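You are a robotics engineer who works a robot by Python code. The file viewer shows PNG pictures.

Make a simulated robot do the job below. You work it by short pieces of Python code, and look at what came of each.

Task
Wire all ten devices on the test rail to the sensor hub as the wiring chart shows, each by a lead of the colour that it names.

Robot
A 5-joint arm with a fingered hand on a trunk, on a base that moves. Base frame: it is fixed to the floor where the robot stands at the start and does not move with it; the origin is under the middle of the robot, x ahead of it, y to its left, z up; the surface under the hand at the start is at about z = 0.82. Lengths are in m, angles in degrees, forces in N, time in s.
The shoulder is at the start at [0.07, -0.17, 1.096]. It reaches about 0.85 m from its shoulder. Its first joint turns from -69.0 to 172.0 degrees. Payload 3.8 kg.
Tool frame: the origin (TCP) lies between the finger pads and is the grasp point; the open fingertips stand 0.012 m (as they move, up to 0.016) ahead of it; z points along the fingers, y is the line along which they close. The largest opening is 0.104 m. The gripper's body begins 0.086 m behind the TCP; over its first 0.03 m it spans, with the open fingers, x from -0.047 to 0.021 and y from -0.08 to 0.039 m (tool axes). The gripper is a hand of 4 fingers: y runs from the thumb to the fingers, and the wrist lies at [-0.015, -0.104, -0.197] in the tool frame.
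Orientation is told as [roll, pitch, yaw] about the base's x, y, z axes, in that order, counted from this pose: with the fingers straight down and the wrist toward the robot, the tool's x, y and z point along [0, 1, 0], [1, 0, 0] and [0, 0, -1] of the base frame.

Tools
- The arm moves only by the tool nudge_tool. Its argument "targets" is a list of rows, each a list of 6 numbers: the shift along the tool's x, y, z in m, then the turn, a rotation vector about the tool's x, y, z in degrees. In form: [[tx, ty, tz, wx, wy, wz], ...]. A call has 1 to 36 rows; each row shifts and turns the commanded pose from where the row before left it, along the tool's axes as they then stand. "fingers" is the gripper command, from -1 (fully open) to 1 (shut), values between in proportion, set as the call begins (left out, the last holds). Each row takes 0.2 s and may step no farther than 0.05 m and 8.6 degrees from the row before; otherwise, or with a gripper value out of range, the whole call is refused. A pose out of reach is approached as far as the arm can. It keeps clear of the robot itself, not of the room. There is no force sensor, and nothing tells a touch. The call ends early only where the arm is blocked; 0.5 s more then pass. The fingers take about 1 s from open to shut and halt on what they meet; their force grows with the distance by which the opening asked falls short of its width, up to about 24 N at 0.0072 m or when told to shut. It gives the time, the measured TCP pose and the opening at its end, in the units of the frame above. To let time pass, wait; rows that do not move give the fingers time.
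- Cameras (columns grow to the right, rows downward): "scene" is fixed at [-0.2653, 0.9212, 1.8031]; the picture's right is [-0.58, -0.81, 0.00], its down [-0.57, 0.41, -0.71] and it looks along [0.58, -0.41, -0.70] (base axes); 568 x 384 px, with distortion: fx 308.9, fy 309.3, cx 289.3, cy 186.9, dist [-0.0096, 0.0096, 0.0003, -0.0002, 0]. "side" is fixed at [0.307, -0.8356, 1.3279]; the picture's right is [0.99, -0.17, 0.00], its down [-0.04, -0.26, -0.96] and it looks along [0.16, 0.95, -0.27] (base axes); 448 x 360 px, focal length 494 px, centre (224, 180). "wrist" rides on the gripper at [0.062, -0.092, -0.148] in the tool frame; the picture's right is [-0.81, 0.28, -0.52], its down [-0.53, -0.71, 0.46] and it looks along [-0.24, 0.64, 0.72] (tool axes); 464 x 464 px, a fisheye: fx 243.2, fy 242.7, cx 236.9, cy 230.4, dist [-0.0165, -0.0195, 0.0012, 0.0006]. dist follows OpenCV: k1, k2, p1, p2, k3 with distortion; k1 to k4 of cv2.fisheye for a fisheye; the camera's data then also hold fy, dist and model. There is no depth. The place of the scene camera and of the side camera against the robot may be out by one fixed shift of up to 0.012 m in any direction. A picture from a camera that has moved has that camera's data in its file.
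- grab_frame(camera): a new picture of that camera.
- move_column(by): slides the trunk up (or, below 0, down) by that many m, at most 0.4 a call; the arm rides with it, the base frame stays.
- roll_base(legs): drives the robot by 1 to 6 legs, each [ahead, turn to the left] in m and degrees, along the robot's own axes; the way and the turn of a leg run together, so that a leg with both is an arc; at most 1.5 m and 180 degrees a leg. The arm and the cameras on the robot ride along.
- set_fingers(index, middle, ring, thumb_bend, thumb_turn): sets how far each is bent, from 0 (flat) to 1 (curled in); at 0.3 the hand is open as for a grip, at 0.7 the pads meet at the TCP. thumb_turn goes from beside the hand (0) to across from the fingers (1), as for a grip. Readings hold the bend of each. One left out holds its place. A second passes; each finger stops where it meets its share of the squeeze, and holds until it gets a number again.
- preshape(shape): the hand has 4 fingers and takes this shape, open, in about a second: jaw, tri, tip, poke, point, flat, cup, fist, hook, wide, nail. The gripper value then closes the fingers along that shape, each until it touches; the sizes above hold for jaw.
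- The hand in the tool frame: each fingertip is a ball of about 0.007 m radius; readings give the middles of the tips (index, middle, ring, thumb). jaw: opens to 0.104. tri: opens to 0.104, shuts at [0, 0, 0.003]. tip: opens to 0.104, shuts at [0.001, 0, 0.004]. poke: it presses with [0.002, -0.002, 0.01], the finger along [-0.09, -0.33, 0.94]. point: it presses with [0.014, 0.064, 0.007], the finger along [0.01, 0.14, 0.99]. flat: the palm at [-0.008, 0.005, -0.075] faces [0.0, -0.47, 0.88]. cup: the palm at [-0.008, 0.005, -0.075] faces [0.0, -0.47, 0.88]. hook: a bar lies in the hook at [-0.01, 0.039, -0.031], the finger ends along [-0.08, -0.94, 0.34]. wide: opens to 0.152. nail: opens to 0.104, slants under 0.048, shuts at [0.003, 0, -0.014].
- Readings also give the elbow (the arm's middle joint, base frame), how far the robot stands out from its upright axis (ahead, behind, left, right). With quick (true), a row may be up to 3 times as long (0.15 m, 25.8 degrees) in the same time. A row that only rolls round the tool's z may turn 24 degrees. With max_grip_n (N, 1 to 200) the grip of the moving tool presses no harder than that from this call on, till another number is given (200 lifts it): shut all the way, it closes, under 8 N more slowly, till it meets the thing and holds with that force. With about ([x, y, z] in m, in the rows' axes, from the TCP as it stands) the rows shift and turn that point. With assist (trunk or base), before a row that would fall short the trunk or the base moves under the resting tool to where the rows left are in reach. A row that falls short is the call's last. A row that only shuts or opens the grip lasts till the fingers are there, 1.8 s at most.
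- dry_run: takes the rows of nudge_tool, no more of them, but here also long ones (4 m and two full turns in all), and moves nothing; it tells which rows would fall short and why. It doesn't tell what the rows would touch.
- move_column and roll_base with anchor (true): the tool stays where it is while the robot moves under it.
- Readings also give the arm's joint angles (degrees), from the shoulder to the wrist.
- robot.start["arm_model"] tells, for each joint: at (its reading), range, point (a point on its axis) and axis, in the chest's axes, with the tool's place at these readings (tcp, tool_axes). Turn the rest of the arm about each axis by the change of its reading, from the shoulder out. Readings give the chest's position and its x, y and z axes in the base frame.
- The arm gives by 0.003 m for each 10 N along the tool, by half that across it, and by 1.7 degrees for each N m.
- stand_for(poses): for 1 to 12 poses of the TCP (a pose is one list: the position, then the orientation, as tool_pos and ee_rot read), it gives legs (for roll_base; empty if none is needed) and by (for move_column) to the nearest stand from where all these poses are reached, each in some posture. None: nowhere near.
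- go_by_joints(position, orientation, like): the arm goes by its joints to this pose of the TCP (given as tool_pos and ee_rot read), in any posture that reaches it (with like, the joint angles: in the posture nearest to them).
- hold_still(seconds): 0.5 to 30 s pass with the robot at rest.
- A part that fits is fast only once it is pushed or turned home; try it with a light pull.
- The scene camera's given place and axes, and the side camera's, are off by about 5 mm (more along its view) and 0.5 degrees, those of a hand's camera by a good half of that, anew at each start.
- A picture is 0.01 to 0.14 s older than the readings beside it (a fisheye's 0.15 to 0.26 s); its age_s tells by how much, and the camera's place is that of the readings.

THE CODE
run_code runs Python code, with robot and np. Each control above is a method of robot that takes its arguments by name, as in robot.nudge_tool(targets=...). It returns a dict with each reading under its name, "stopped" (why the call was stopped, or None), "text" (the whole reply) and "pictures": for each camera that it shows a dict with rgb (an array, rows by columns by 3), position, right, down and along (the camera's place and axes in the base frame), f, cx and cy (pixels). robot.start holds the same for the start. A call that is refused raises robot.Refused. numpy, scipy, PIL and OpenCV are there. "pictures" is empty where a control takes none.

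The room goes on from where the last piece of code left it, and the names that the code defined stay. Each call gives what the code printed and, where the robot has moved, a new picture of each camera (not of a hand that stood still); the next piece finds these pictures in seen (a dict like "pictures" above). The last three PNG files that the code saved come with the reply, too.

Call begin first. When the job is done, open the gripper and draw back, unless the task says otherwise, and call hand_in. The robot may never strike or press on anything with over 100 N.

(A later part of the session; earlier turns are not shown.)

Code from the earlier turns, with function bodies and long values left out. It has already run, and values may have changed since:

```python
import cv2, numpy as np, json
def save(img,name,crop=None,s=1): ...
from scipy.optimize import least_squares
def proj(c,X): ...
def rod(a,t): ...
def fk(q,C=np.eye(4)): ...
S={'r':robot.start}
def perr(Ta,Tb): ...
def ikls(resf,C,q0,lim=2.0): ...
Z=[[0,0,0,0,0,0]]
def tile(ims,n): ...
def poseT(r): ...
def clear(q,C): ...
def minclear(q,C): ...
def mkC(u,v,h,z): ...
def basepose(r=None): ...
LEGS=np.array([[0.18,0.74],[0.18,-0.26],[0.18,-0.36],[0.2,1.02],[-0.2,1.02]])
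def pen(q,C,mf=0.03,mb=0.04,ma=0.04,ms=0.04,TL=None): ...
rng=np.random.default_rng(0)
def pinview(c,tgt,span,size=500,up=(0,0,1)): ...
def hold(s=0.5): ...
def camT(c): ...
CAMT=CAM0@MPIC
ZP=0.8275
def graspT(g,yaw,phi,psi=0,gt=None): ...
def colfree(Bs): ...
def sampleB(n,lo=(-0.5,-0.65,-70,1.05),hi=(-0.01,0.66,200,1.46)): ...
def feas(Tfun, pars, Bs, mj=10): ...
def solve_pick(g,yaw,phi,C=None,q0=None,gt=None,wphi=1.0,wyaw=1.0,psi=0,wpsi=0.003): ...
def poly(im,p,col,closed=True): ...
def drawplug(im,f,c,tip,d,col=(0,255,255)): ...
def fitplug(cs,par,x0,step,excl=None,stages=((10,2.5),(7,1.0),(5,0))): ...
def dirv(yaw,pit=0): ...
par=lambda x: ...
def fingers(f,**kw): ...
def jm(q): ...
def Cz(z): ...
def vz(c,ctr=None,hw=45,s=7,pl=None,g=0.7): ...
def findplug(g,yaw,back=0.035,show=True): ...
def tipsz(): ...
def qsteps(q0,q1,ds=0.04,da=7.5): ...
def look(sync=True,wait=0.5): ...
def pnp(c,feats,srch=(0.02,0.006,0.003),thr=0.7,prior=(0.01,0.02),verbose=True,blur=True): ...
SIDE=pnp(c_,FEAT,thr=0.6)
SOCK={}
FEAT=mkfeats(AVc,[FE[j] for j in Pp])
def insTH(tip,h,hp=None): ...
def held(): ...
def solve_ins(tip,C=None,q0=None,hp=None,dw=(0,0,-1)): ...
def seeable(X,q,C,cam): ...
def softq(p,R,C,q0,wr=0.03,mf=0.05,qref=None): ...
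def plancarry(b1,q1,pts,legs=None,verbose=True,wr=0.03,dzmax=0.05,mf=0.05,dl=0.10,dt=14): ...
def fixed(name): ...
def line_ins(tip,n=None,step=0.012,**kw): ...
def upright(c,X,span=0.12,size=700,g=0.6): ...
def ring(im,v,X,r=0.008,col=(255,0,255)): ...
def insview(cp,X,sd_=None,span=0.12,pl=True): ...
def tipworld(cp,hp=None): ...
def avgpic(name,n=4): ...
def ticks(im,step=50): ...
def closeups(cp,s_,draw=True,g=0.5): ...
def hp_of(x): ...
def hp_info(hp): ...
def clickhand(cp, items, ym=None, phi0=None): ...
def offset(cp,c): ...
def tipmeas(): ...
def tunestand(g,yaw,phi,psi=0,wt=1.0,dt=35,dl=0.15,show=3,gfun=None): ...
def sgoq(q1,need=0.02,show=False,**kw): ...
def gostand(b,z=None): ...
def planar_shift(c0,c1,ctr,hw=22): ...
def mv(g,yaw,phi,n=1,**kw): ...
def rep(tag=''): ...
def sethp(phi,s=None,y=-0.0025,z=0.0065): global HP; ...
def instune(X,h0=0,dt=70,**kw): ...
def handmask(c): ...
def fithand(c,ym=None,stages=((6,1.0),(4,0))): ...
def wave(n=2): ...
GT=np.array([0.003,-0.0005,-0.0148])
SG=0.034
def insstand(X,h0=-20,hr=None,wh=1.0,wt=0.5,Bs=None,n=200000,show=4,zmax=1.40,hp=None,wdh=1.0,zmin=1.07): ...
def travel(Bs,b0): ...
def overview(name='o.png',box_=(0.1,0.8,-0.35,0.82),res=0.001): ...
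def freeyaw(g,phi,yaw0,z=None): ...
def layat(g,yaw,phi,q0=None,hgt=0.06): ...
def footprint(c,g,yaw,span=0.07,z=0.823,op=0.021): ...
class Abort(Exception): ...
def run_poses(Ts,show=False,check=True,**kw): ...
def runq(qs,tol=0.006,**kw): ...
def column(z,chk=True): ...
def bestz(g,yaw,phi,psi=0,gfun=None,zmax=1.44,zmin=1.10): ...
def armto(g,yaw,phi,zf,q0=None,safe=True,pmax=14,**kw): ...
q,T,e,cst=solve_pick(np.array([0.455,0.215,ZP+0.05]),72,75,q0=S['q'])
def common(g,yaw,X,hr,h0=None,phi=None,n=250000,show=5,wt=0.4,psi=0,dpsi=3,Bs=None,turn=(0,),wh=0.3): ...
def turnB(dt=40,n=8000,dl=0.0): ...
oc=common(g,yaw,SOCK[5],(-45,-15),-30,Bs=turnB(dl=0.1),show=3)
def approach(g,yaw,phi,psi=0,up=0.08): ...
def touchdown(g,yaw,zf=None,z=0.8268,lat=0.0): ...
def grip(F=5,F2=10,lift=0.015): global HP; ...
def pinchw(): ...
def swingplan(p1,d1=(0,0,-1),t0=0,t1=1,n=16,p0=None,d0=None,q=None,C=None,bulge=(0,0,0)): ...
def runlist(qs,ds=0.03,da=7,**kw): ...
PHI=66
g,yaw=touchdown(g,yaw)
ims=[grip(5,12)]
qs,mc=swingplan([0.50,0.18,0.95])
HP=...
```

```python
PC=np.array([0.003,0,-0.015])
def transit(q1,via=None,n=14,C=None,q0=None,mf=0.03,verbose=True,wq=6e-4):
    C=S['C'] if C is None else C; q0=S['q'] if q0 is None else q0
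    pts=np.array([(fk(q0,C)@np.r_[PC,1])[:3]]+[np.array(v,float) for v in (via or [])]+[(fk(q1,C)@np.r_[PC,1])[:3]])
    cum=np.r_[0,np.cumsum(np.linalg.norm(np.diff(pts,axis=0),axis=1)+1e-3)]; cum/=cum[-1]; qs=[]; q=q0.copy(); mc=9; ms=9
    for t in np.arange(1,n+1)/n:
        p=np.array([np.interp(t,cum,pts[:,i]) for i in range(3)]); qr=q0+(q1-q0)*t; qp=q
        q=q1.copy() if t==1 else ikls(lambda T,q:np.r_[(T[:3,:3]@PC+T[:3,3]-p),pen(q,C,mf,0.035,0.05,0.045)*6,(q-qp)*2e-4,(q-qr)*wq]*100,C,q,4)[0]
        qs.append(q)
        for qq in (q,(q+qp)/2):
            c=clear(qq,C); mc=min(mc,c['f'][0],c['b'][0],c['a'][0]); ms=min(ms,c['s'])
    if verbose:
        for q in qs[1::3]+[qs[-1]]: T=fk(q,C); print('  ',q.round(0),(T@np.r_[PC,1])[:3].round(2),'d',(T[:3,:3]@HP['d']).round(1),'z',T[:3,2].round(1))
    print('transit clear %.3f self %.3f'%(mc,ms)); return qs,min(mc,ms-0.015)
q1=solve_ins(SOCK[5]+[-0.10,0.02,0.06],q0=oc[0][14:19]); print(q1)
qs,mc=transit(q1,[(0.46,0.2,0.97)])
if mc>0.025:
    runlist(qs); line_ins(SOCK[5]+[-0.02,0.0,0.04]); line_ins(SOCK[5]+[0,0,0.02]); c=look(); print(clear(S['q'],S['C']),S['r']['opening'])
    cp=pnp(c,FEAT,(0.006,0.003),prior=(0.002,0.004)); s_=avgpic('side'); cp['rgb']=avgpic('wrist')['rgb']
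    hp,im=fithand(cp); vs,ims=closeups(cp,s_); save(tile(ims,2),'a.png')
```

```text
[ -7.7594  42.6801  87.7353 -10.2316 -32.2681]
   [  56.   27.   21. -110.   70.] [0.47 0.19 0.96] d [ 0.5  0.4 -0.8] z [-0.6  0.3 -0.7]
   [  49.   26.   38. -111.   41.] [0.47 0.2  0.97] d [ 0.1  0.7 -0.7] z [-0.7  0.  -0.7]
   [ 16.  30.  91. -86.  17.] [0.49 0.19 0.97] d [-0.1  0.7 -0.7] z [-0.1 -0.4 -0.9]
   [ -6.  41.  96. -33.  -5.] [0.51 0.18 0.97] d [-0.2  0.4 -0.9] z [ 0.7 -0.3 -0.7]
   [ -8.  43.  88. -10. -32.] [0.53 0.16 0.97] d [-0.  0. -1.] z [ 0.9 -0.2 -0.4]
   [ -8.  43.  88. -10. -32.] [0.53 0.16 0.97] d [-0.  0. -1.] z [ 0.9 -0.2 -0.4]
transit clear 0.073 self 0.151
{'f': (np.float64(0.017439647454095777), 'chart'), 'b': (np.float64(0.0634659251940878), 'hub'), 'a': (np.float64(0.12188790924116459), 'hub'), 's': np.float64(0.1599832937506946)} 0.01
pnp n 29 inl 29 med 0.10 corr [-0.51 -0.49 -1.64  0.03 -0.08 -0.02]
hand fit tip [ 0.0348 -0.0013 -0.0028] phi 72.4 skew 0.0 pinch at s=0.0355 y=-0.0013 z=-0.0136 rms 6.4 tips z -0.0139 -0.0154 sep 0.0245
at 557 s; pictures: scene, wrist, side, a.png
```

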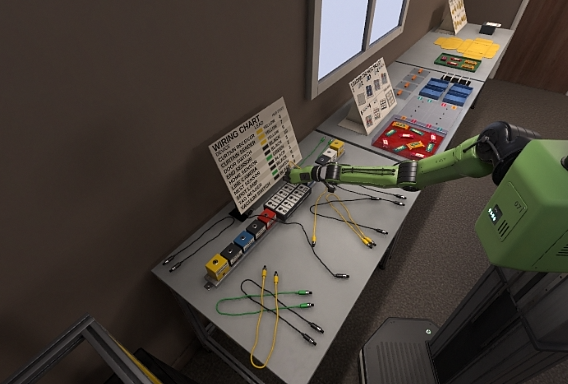

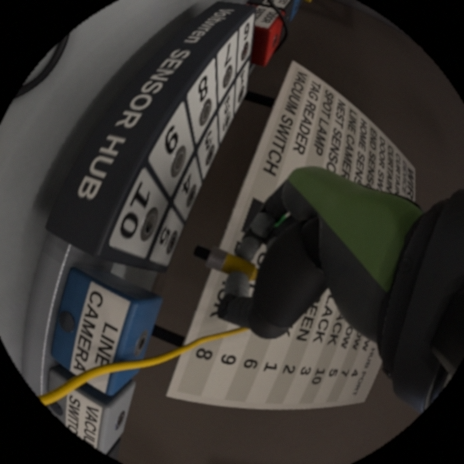

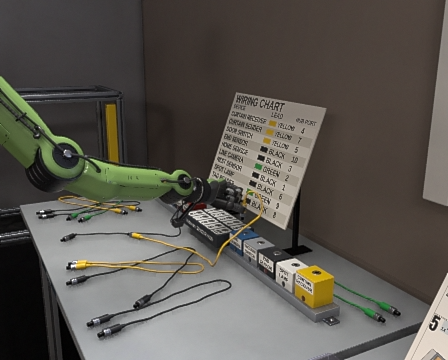

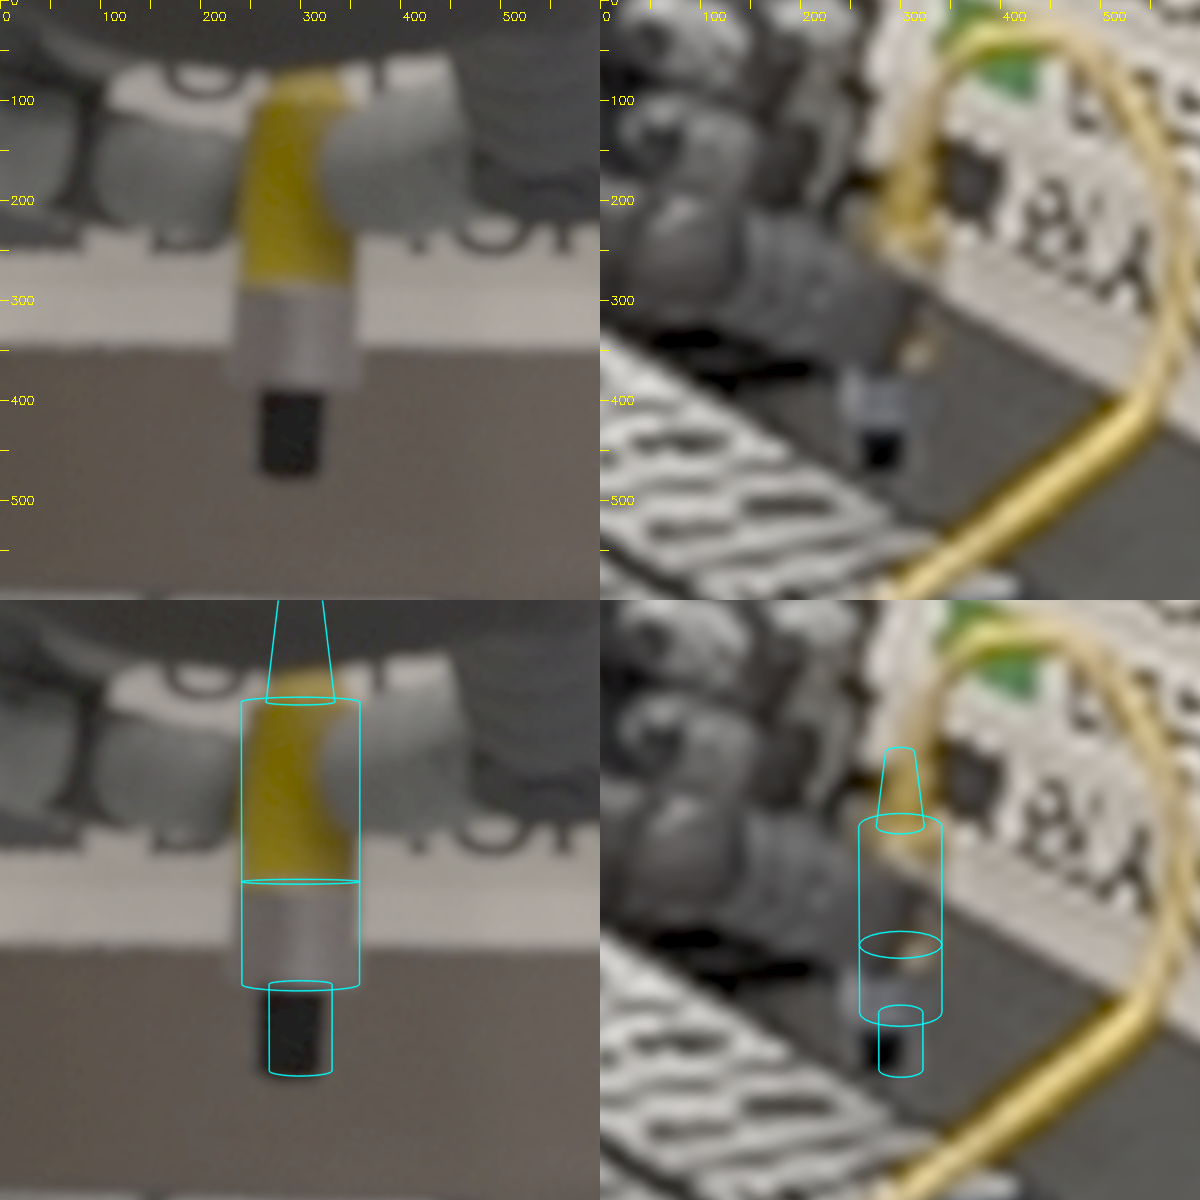

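```python
def clickhand(cp,items,ym=None,phi0=None):
    Tt=camT(cp)@np.linalg.inv(CAMT); ft=np.array(S['r']['fingertips']); ym=(ft[0,1]+ft[3,1])/2 if ym is None else ym
    p0=np.degrees(np.arctan2(HP['d'][0],HP['d'][2])) if phi0 is None else phi0
    def f(x):
        hp=hp_of(x); tip=(Tt@np.r_[hp['tip'],1])[:3]; d=Tt[:3,:3]@hp['d']; out=[]
        for v,a,b,sg in items:
            m=np.linalg.norm(tip-v['position'])/v['f']; pa=proj(v,tip); out+=list((pa-a)*m/np.array([sg,sg*(1.5 if sg<0.0005 else 3)]))
            if b is not None:
                pb=proj(v,tip-0.04*d); n=(pb-pa)/np.linalg.norm(pb-pa); e=np.array(b)-pa; out.append((e[0]*n[1]-e[1]*n[0])*m/sg)
        s=(hp['tip'][0]-0.001)/hp['d'][0]; g_=hp['tip']-hp['d']*s
        return np.r_[out,(g_[1]-ym)/0.0008,x[4]/2.5,(x[3]-p0)/15,(g_[2]+0.0145)/0.004]
    s=least_squares(f,np.r_[HP['tip'],p0,0],x_scale=[.001,.001,.001,1,1]); hp=hp_of(s.x); print(hp_info(hp),'res',s.fun.round(1)); return hp
HP=clickhand(cp,[(vs[0],(289,477),(303,100),0.0003),(vs[1],(281,472),(313,130),0.0006)])
X=SOCK[5]; OFF=offset(cp,c); print('OFF',OFF)
line_ins(X+[0,0,0.012]-OFF); line_ins(X+[0,0,0.004]-OFF)
c=look(); cp=pnp(c,FEAT,(0.004,0.002),prior=(0.002,0.004)); print((tipworld(cp)[0]-X)*1000,tipworld(cp)[1],S['r']['opening'],clear(S['q'],S['C'])['f'])
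s_=avgpic('side'); cp['rgb']=avgpic('wrist')['rgb']; save(tile(insview(cp,X,s_,0.08),2),'a.png')
```

```text
tip [ 0.0353 -0.0019 -0.0039] phi 74.0 skew -0.7 pinch at s=0.0357 y=-0.0014 z=-0.0137 res [-0.1 -0.   0.   0.1  0.  -0.  -0.1 -0.3  0.3  0.2]
OFF [-0.0005 -0.0005 -0.0015]
pnp n 19 inl 17 med 0.10 corr [-0.88  0.5  -1.28  0.03  0.   -0.09]
[-0.1432  1.1457  3.9183] [-0.0016  0.0009 -1.    ] 0.0099 (np.float64(0.01355707057191391), 'chart')
at 559 s; pictures: scene, wrist, side, a.png
```

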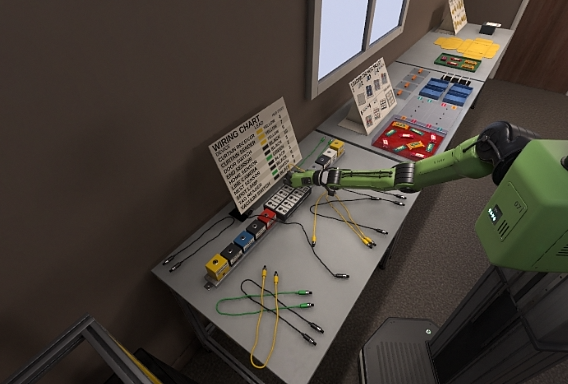

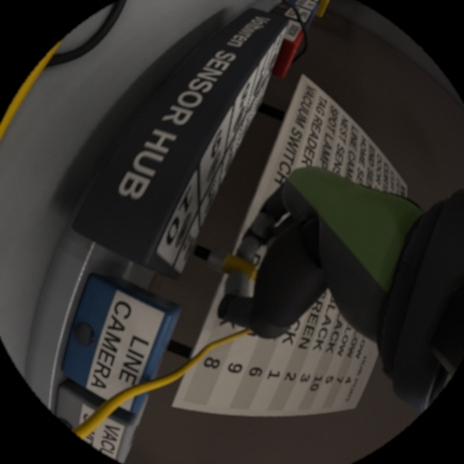

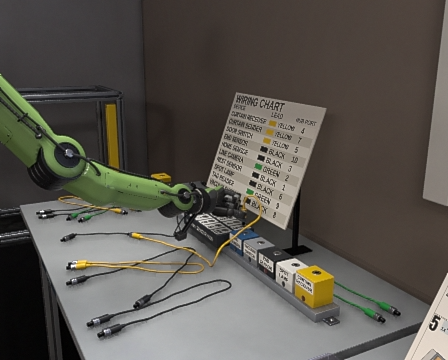

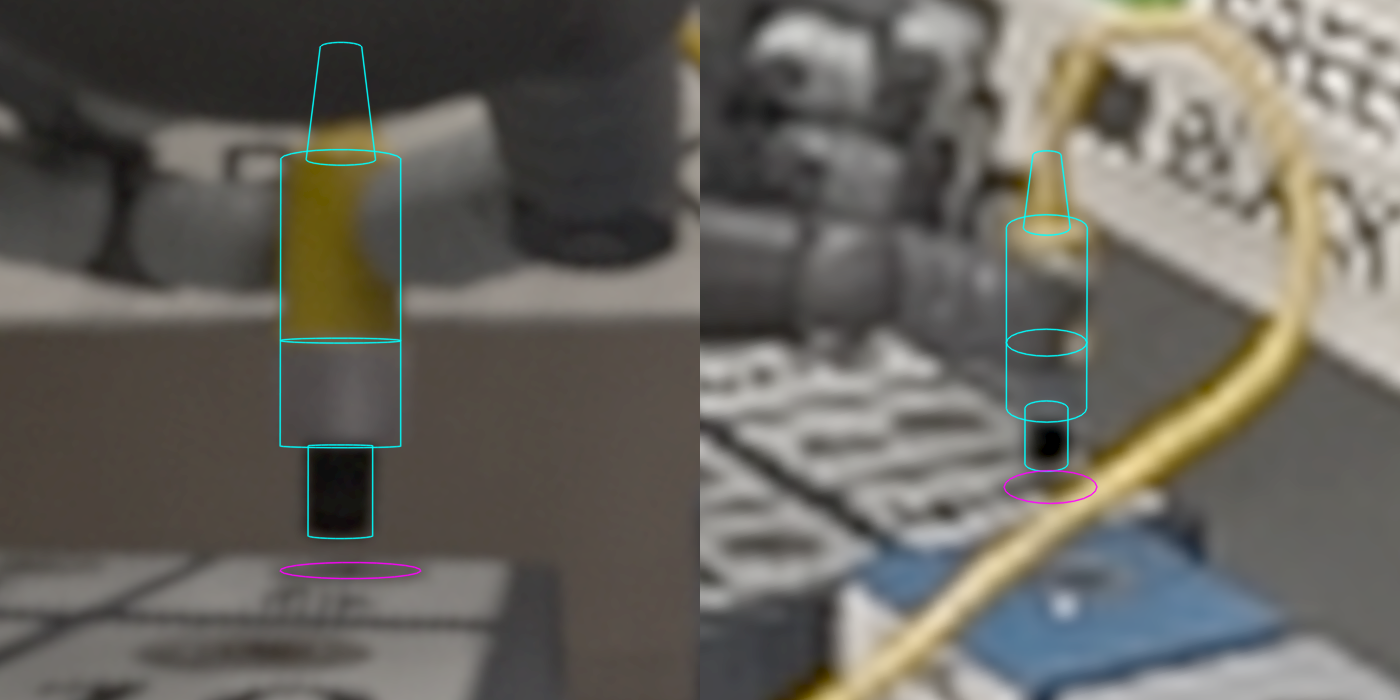

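```python
def cmdtip(): return (S['Tc']@np.r_[HP['tip'],1])[:3]
def locate(c,sr=(0.003,),verbose=False):
    cp=pnp(c,FEAT,sr,prior=(0.002,0.004),verbose=verbose); return cp if cp is not None else c
def smallview(cp,X,span=0.065,size=330,draw=True):
    v=upright(cp,X+[0,0,0.018],span,size,0.5); im=v['rgb']; tip,d=tipworld(cp)
    if draw: drawplug(im,lambda x:x,v,tip,d); ring(im,v,X)
    return im
OFF=offset(cp,c); ims=[]
for h_ in (0.003,0.0015,0,-0.0015,-0.003,-0.0045,-0.006,-0.0075):
    line_ins(X+[0,0,h_]-OFF,tol=0.02); c=look(False); cp=locate(c); e=(tipworld(cp)[0]-X)*1000
    print('cmd %.1f'%(h_*1000),'tip',e.round(1),'open',S['r']['opening'],S['r']['fingertips'][0],S['r']['fingertips'][3]); ims.append(smallview(cp,X))
    if e[2]-h_*1000>1.8 or not held(): break
save(tile(ims,4),'a.png')
```

```text
cmd 3.0 tip [0.5 0.6 3.1] open 0.0099 [0.0033, 0.0109, -0.0139] [0.0026, -0.0143, -0.0151]
cmd 1.5 tip [0.7 0.4 2. ] open 0.0098 [0.0033, 0.0109, -0.0139] [0.0026, -0.0143, -0.0151]
cmd 0.0 tip [ 0.5 -0.   0.1] open 0.0098 [0.0042, 0.0106, -0.0142] [0.0026, -0.0143, -0.0151]
cmd -1.5 tip [ 0.6 -0.1 -0.9] open 0.0089 [0.0042, 0.0106, -0.0142] [0.0032, -0.0147, -0.0149]
cmd -3.0 tip [ 0.7  0.1 -2. ] open 0.0089 [0.0042, 0.0106, -0.0142] [0.0032, -0.0147, -0.0149]
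cmd -4.5 tip [ 0.4  0.3 -2.8] open 0.0082 [0.0044, 0.0105, -0.0124] [0.0023, -0.0124, -0.0151]
cmd -6.0 tip [ 0.7  1.  -3.6] open 0.0079 [0.0044, 0.0105, -0.0124] [0.0022, -0.0129, -0.0143]
at 567 s; pictures: scene, wrist, side, a.png
```

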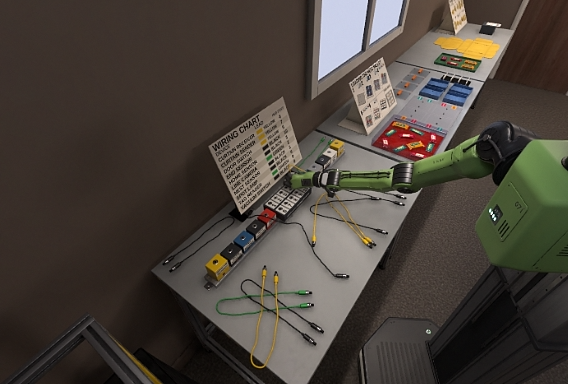

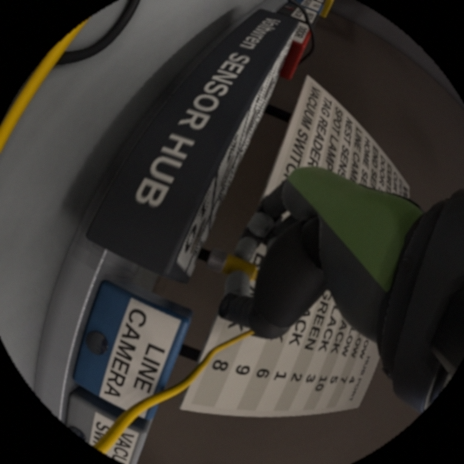

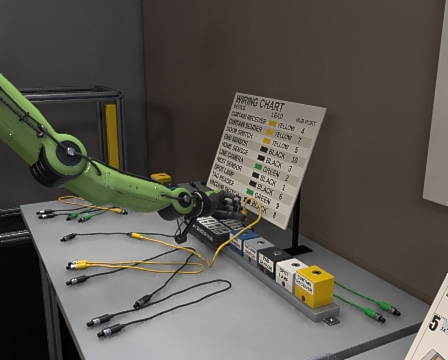

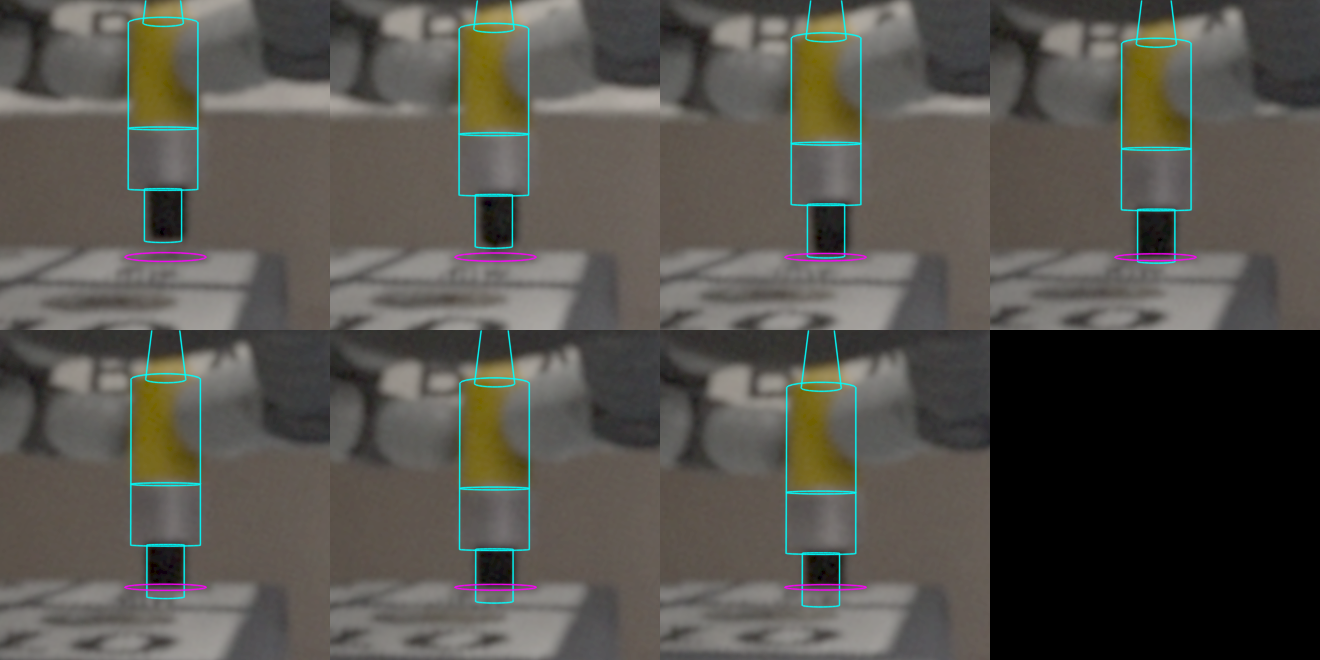

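```python
robot.nudge_tool(targets=Z,fingers=1.0,max_grip_n=16); ims=[]
for h_ in (-0.0075,-0.009,-0.0105,-0.012):
    line_ins(X+[0,0,h_]-OFF,tol=0.02); c=look(False,0); cp=locate(c); e=(tipworld(cp)[0]-X)*1000
    print('cmd %.1f'%(h_*1000),'tip',e.round(1),'open',S['r']['opening'],S['r']['fingertips'][0],S['r']['fingertips'][3]); ims.append(smallview(cp,X,size=400))
    if e[2]-h_*1000>4.5 or S['r']['opening']<0.005: break
save(tile(ims,4),'a.png')
```

```text
cmd -7.5 tip [ 0.1  0.6 -5. ] open 0.0066 [0.0026, 0.0104, -0.0133] [0.0022, -0.0129, -0.0143]
  cmd-tool off [-0.7729 -0.929  -3.8333 -0.1245  0.2154 -0.1485]
cmd -9.0 tip [ 0.6  0.4 -5.3] open 0.0066 [0.0026, 0.0104, -0.0133] [0.0022, -0.0129, -0.0143]
  cmd-tool off [-1.6911 -0.2103 -4.6333 -0.1244  0.2155 -0.2028]
cmd -10.5 tip [ 0.7  0.8 -5.9] open 0.0066 [0.0026, 0.0104, -0.0133] [0.0022, -0.0129, -0.0143]
at 569 s; pictures: scene, wrist, side, a.png
```

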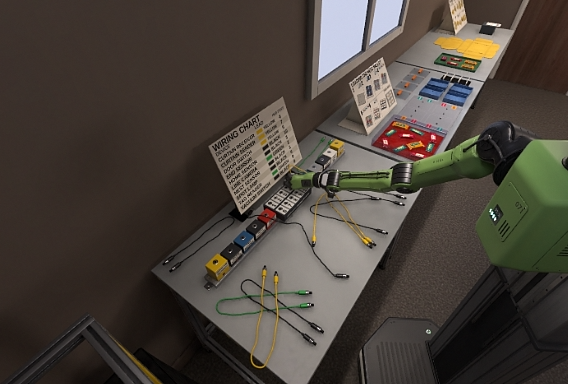

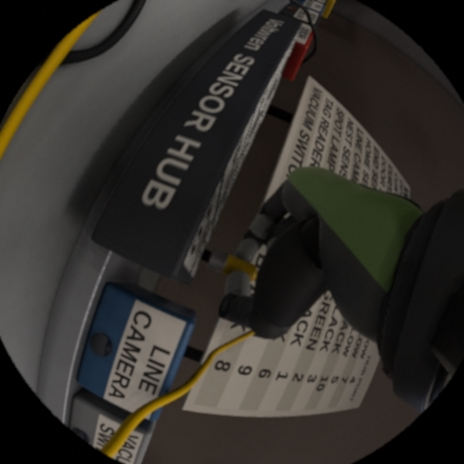

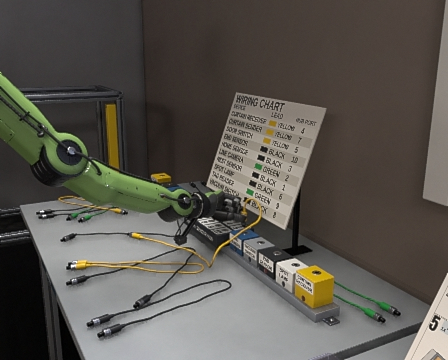

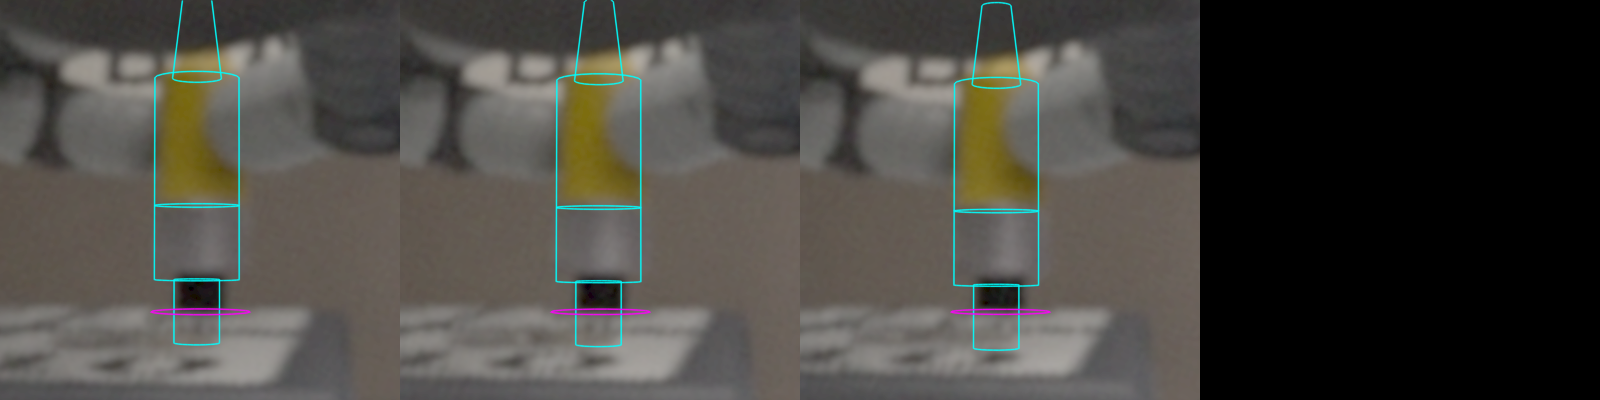

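```python
line_ins(X+[0,0,-0.0068]-OFF,tol=0.02); c=look(False,0); cp=locate(c,verbose=True); print((tipworld(cp)[0]-X)*1000)
s_=avgpic('side',6); cp['rgb']=avgpic('wrist',8)['rgb']; hp,im=fithand(cp)
ims=[]
for cc,sp in ((cp,0.06),(s_,0.09)):
    v=upright(cc,X+[0,0,0.02],sp,700,0.5); im=ticks(v['rgb']); ring(im,v,X); poly(im,proj(v,[X,X+[0,0,0.06]]),(0,255,0),False); ims.append(im)
save(tile(ims,2),'a.png')
```

```text
pnp n 16 inl 14 med 0.10 corr [-0.78  1.2  -1.36  0.04 -0.05 -0.03]
[-0.3518  1.0044 -6.2024]
hand fit tip [ 0.0341 -0.0013  0.0155] phi 46.0 skew 0.0 pinch at s=0.0460 y=-0.0013 z=-0.0164 rms 6.3 tips z -0.0133 -0.0143 sep 0.0233
at 570 s; pictures: scene, wrist, side, a.png
```

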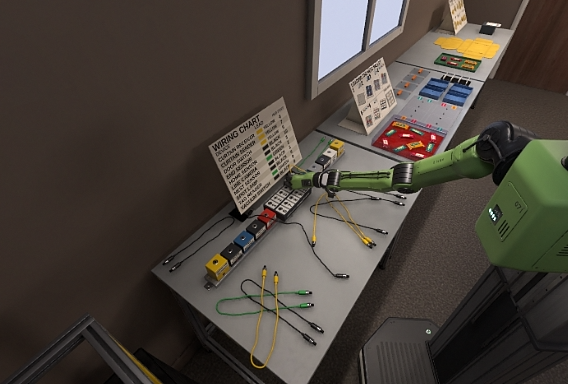

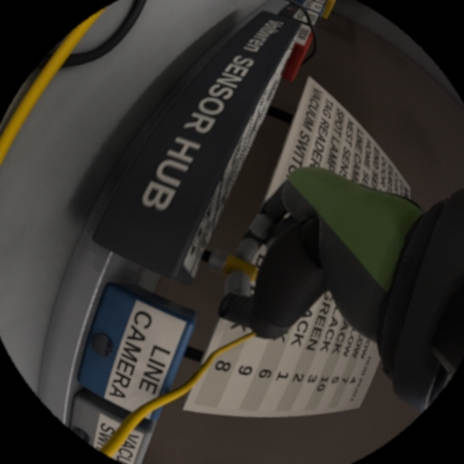

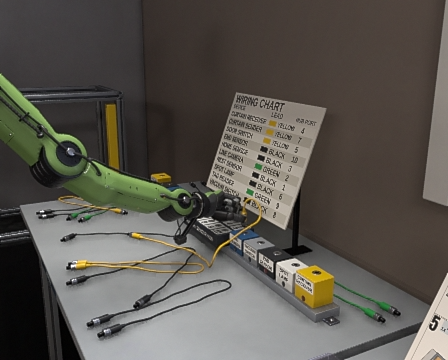

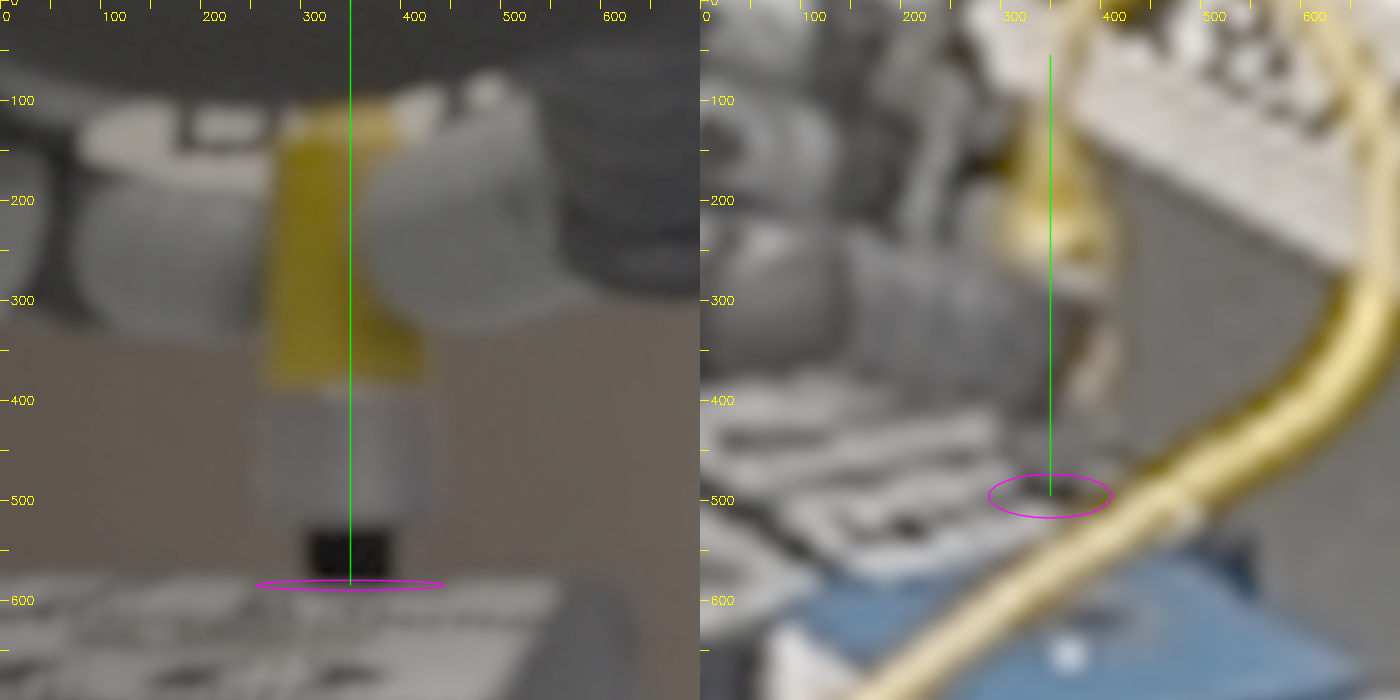

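```python
def collar_h(cp,X):
    # height of the collar's lower edge over the socket, from the dark nose's top edge
    v=pinview(cp,X+[0,0,0.008],0.03,300); g_=cv2.cvtColor(v['rgb'],cv2.COLOR_RGB2GRAY).astype(float); uv=proj(v,X); x=int(round(uv[0]))
    pr_=g_[:,x-20:x+20].mean(1); y0=int(uv[1]); seg=pr_[max(y0-150,0):y0-3]; d=np.diff(cv2.GaussianBlur(seg[:,None],(0,0),3)[:,0]); k=int(np.argmin(d))
    return (y0-(max(y0-150,0)+k+0.5))*0.1,d[k]
ims=[]; print(collar_h(cp,X))
for h_ in (-0.0055,-0.004,-0.0025,-0.001):
    line_ins(X+[0,0,h_]-OFF,tol=0.02); c=look(False,0); cp=locate(c); e=(tipworld(cp)[0]-X)*1000
    print('cmd %.1f'%(h_*1000),'tip',e.round(1),'collar',collar_h(cp,X),'open',S['r']['opening']); ims.append(smallview(cp,X,size=400,draw=False))
    if e[2]-h_*1000<-2.5: break
save(tile(ims,4),'a.png')
```

```text
(4.8500000000000005, np.float64(-2.0023793666671885))
cmd -5.5 tip [-0.2  0.5 -5.7] collar (4.75, np.float64(-1.984999358062371)) open 0.0067
cmd -4.0 tip [ 0.2 -0.2 -4.7] collar (5.050000000000001, np.float64(-1.6539297142540228)) open 0.0072
cmd -2.5 tip [ 2.3  2.1 -2. ] collar (6.050000000000001, np.float64(-2.2823867705099694)) open 0.0068
cmd -1.0 tip [0.6 0.  1. ] collar (10.350000000000001, np.float64(-1.9278321017280646)) open 0.0072
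at 573 s; pictures: scene, wrist, side, a.png
```

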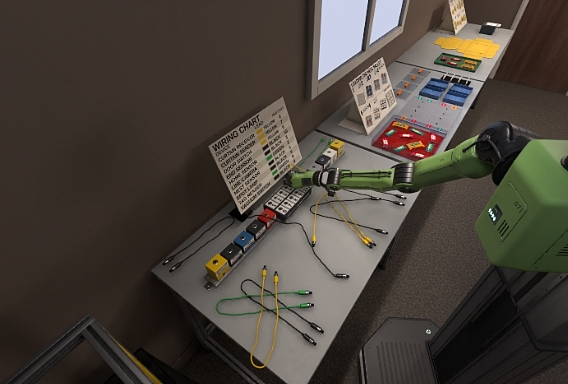

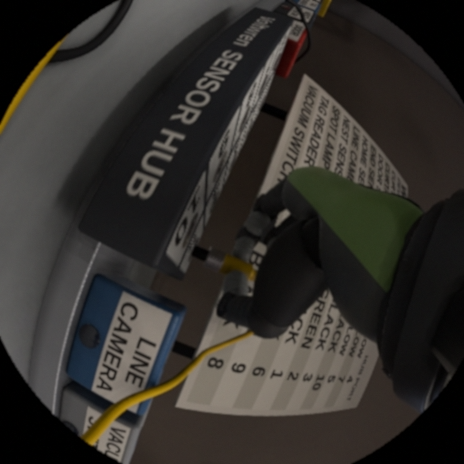

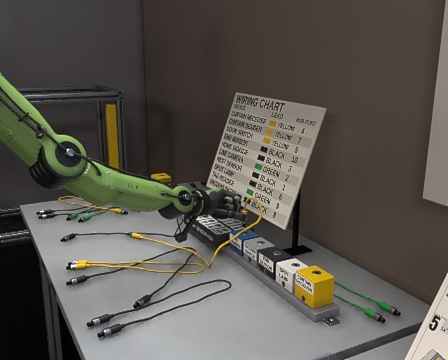

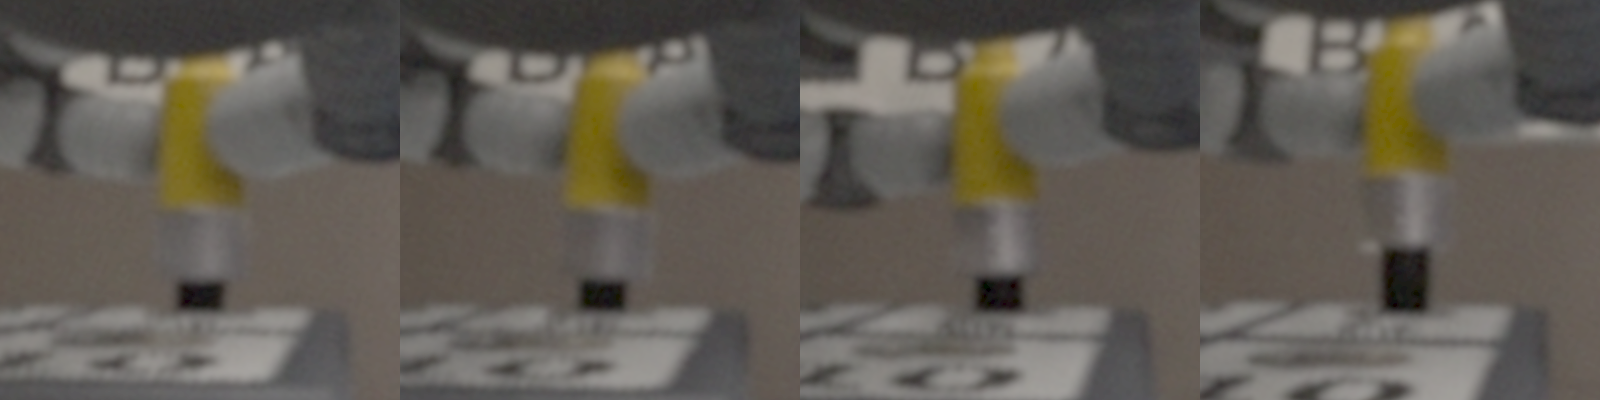

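```python
robot.nudge_tool(targets=Z,fingers=1.0,max_grip_n=13)
line_ins(X+[0,0,0.003]-OFF,tol=0.02); c=look(); cp=locate(c,verbose=True); cp['rgb']=avgpic('wrist')['rgb']; HP,im=fithand(cp); ims=[im]
print((tipworld(cp)[0]-X)*1000,tipworld(cp)[1]); OFF=offset(cp,c)
def probe(tag,p,wait=0.5,show=True):
    line_ins(X+np.array(p)/1000-OFF,tol=0.02); c=look(False,wait); cp=locate(c); e=(tipworld(cp)[0]-X)*1000; ch=collar_h(cp,X)
    print(tag,p,'hand',e.round(1),'collar %.1f'%ch[0],'open',S['r']['opening'])
    if show: ims.append(smallview(cp,X,size=384,draw=False))
    return e,ch[0],cp
e,_,cp=probe('a',(0,0,2),show=False); OFF=OFF+np.r_[e[:2],0]/1000*0.7
for p in ((0,0,0),(0,0,-2),(0,0,-4),(0,0,-6),(0,-1.2,-6.5),(0,1.2,-7),(0,0,-7.5),(-1.2,0,-8),(1.2,0,-8.5),(0,0,-9)):
    e,ch,cp=probe('',p,show=p[2]<-3)
    if S['r']['opening']<0.005: break
save(tile(ims,4),'a.png')
```

```text
pnp n 19 inl 16 med 0.10 corr [-0.3  -0.04 -1.32  0.03  0.   -0.06]
hand fit tip [ 0.0369 -0.0022 -0.0062] phi 85.0 skew 0.0 pinch at s=0.0361 y=-0.0022 z=-0.0093 rms 4.5 tips z -0.0146 -0.0144 sep 0.0241
[-1.9416  0.904   2.298 ] [-0.171   0.0899 -0.9812]
a (0, 0, 2) hand [-0.   0.4  2.1] collar 13.2 open 0.0087
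 (0, 0, 0) hand [0.2 0.1 0.9] collar 12.6 open 0.0087
 (0, 0, -2) hand [ 0.6  0.2 -1.8] collar 11.5 open 0.0088
 (0, 0, -4) hand [ 0.6  0.5 -2.5] collar 13.0 open 0.0073
  cmd-tool off [-1.1076 -0.2997 -3.707  -0.2212  0.2692 -0.1198]
 (0, 0, -6) hand [ 1.2  1.  -3.1] collar 14.4 open 0.0072
 (0, -1.2, -6.5) hand [ 1.2  0.3 -3.2] collar 14.5 open 0.0071
 (0, 1.2, -7) hand [ 1.6  1.5 -3.3] collar 14.5 open 0.0071
  cmd-tool off [-0.2629 -1.2632 -4.607  -0.2199  0.2703 -0.0786]
 (0, 0, -7.5) hand [ 1.6  0.9 -3.3] collar 14.5 open 0.0071
  cmd-tool off [-0.7928 -0.8203 -4.007  -0.2808  0.3975 -0.1715]
 (-1.2, 0, -8) hand [-0.   1.1 -3.9] collar 14.7 open 0.0071
  cmd-tool off [-0.9078 -0.8451 -6.507  -0.1685  0.6817 -0.1494]
 (1.2, 0, -8.5) hand [ 2.8  0.6 -3.5] collar 8.0 open 0.0071
  cmd-tool off [-1.4375 -0.7106 -6.807  -0.2289  0.81    0.0061]
 (0, 0, -9) hand [ 2.2  0.6 -3.8] collar 10.1 open 0.0071
at 587 s; pictures: scene, wrist, side, a.png
```

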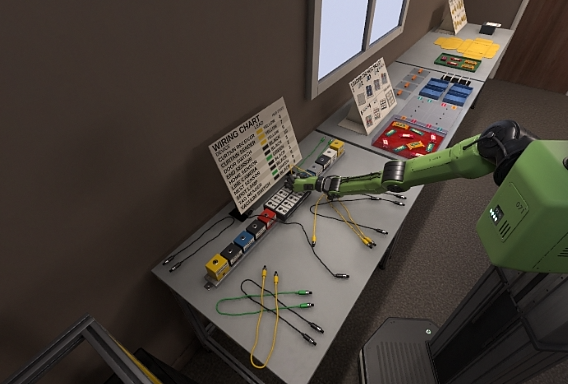

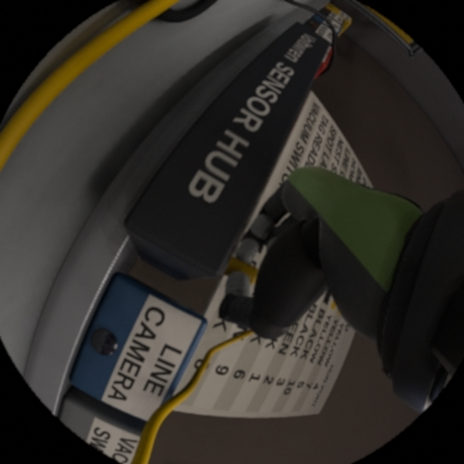

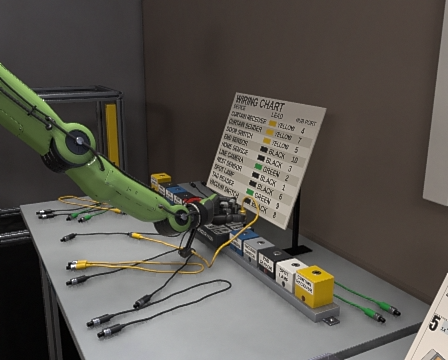

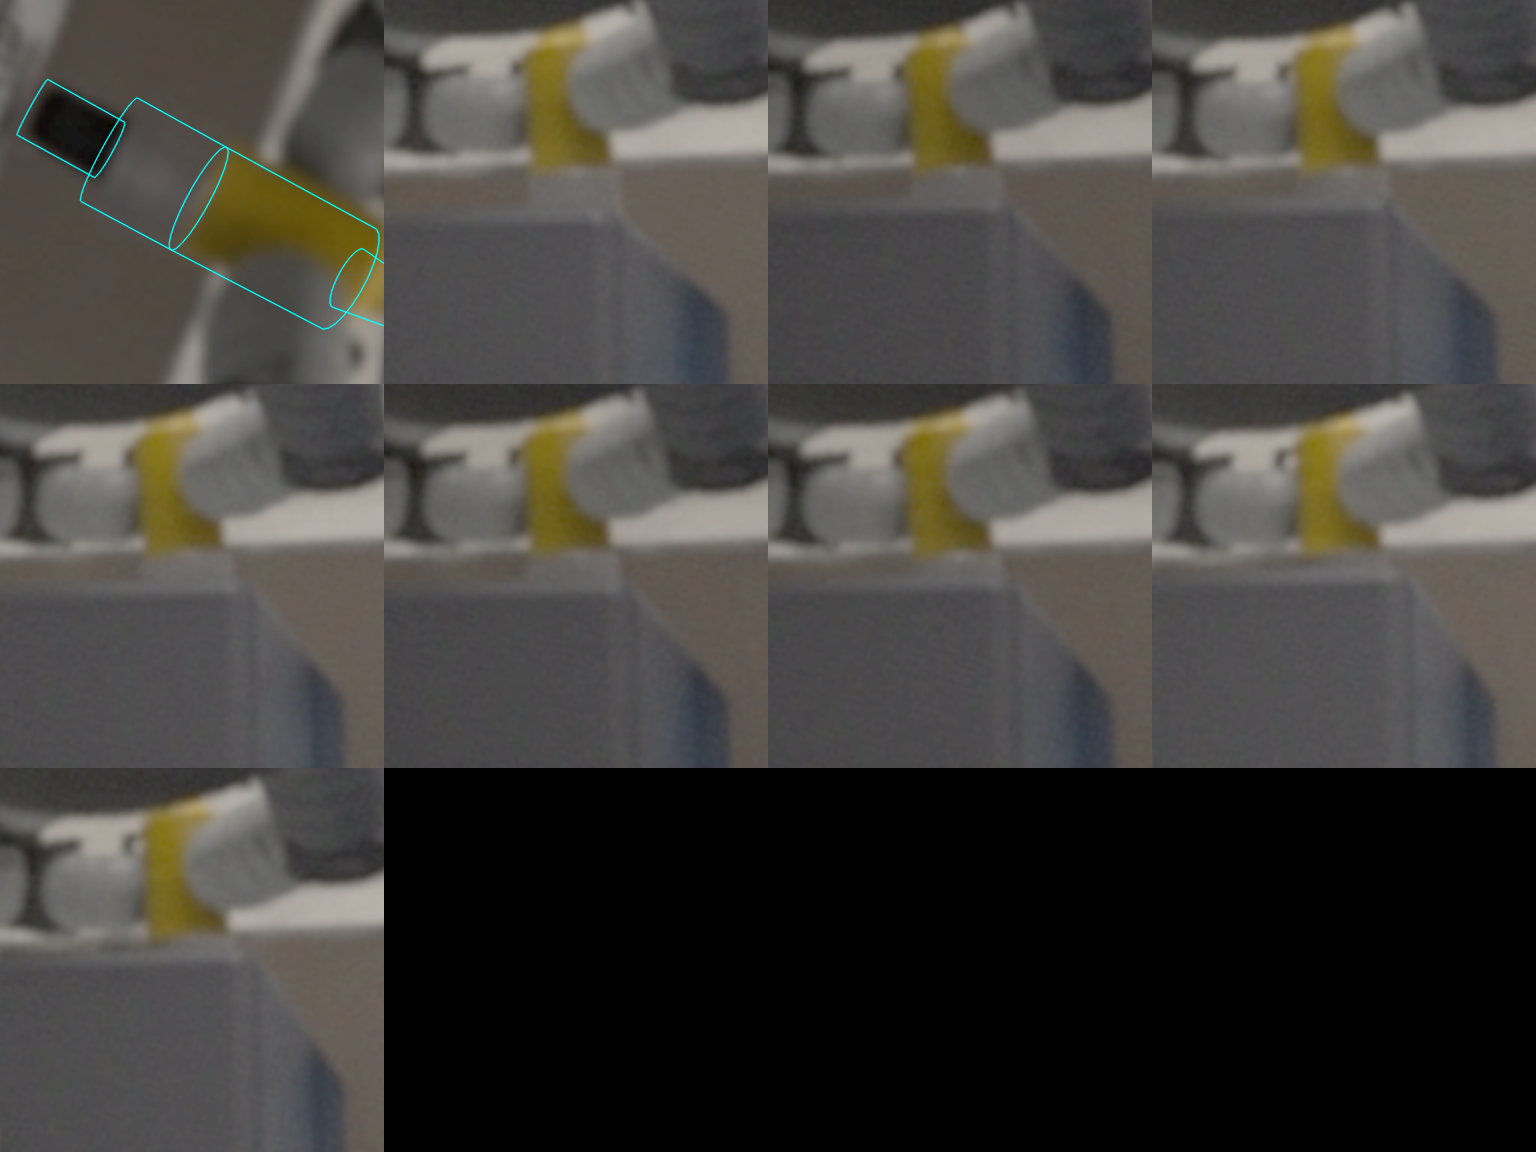

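```python
for h_ in (-0.005,-0.002,0.001,0.006): line_ins(X+[0,0,h_]-OFF,tol=0.02)
HP=hp_of([0.0345,-0.0019,-0.0039,74,0]); line_ins(X+[0,0,0.012]-OFF); c=look(); cp=locate(c,verbose=True); print(S['r']['opening'],S['r']['fingertips'])
s_=avgpic('side'); cp['rgb']=avgpic('wrist')['rgb']; vs,ims=closeups(cp,s_); save(tile(ims,2),'a.png')
```

```text
pnp n 17 inl 16 med 0.08 corr [-0.69 -0.84 -2.04 -0.03 -0.13  0.02]
0.0078 [[0.0033, 0.0105, -0.0137], [-0.0086, -0.0025, -0.058], [-0.0254, -0.0048, -0.0661], [0.003, -0.0141, -0.0153]]
at 591 s; pictures: scene, wrist, side, a.png
```

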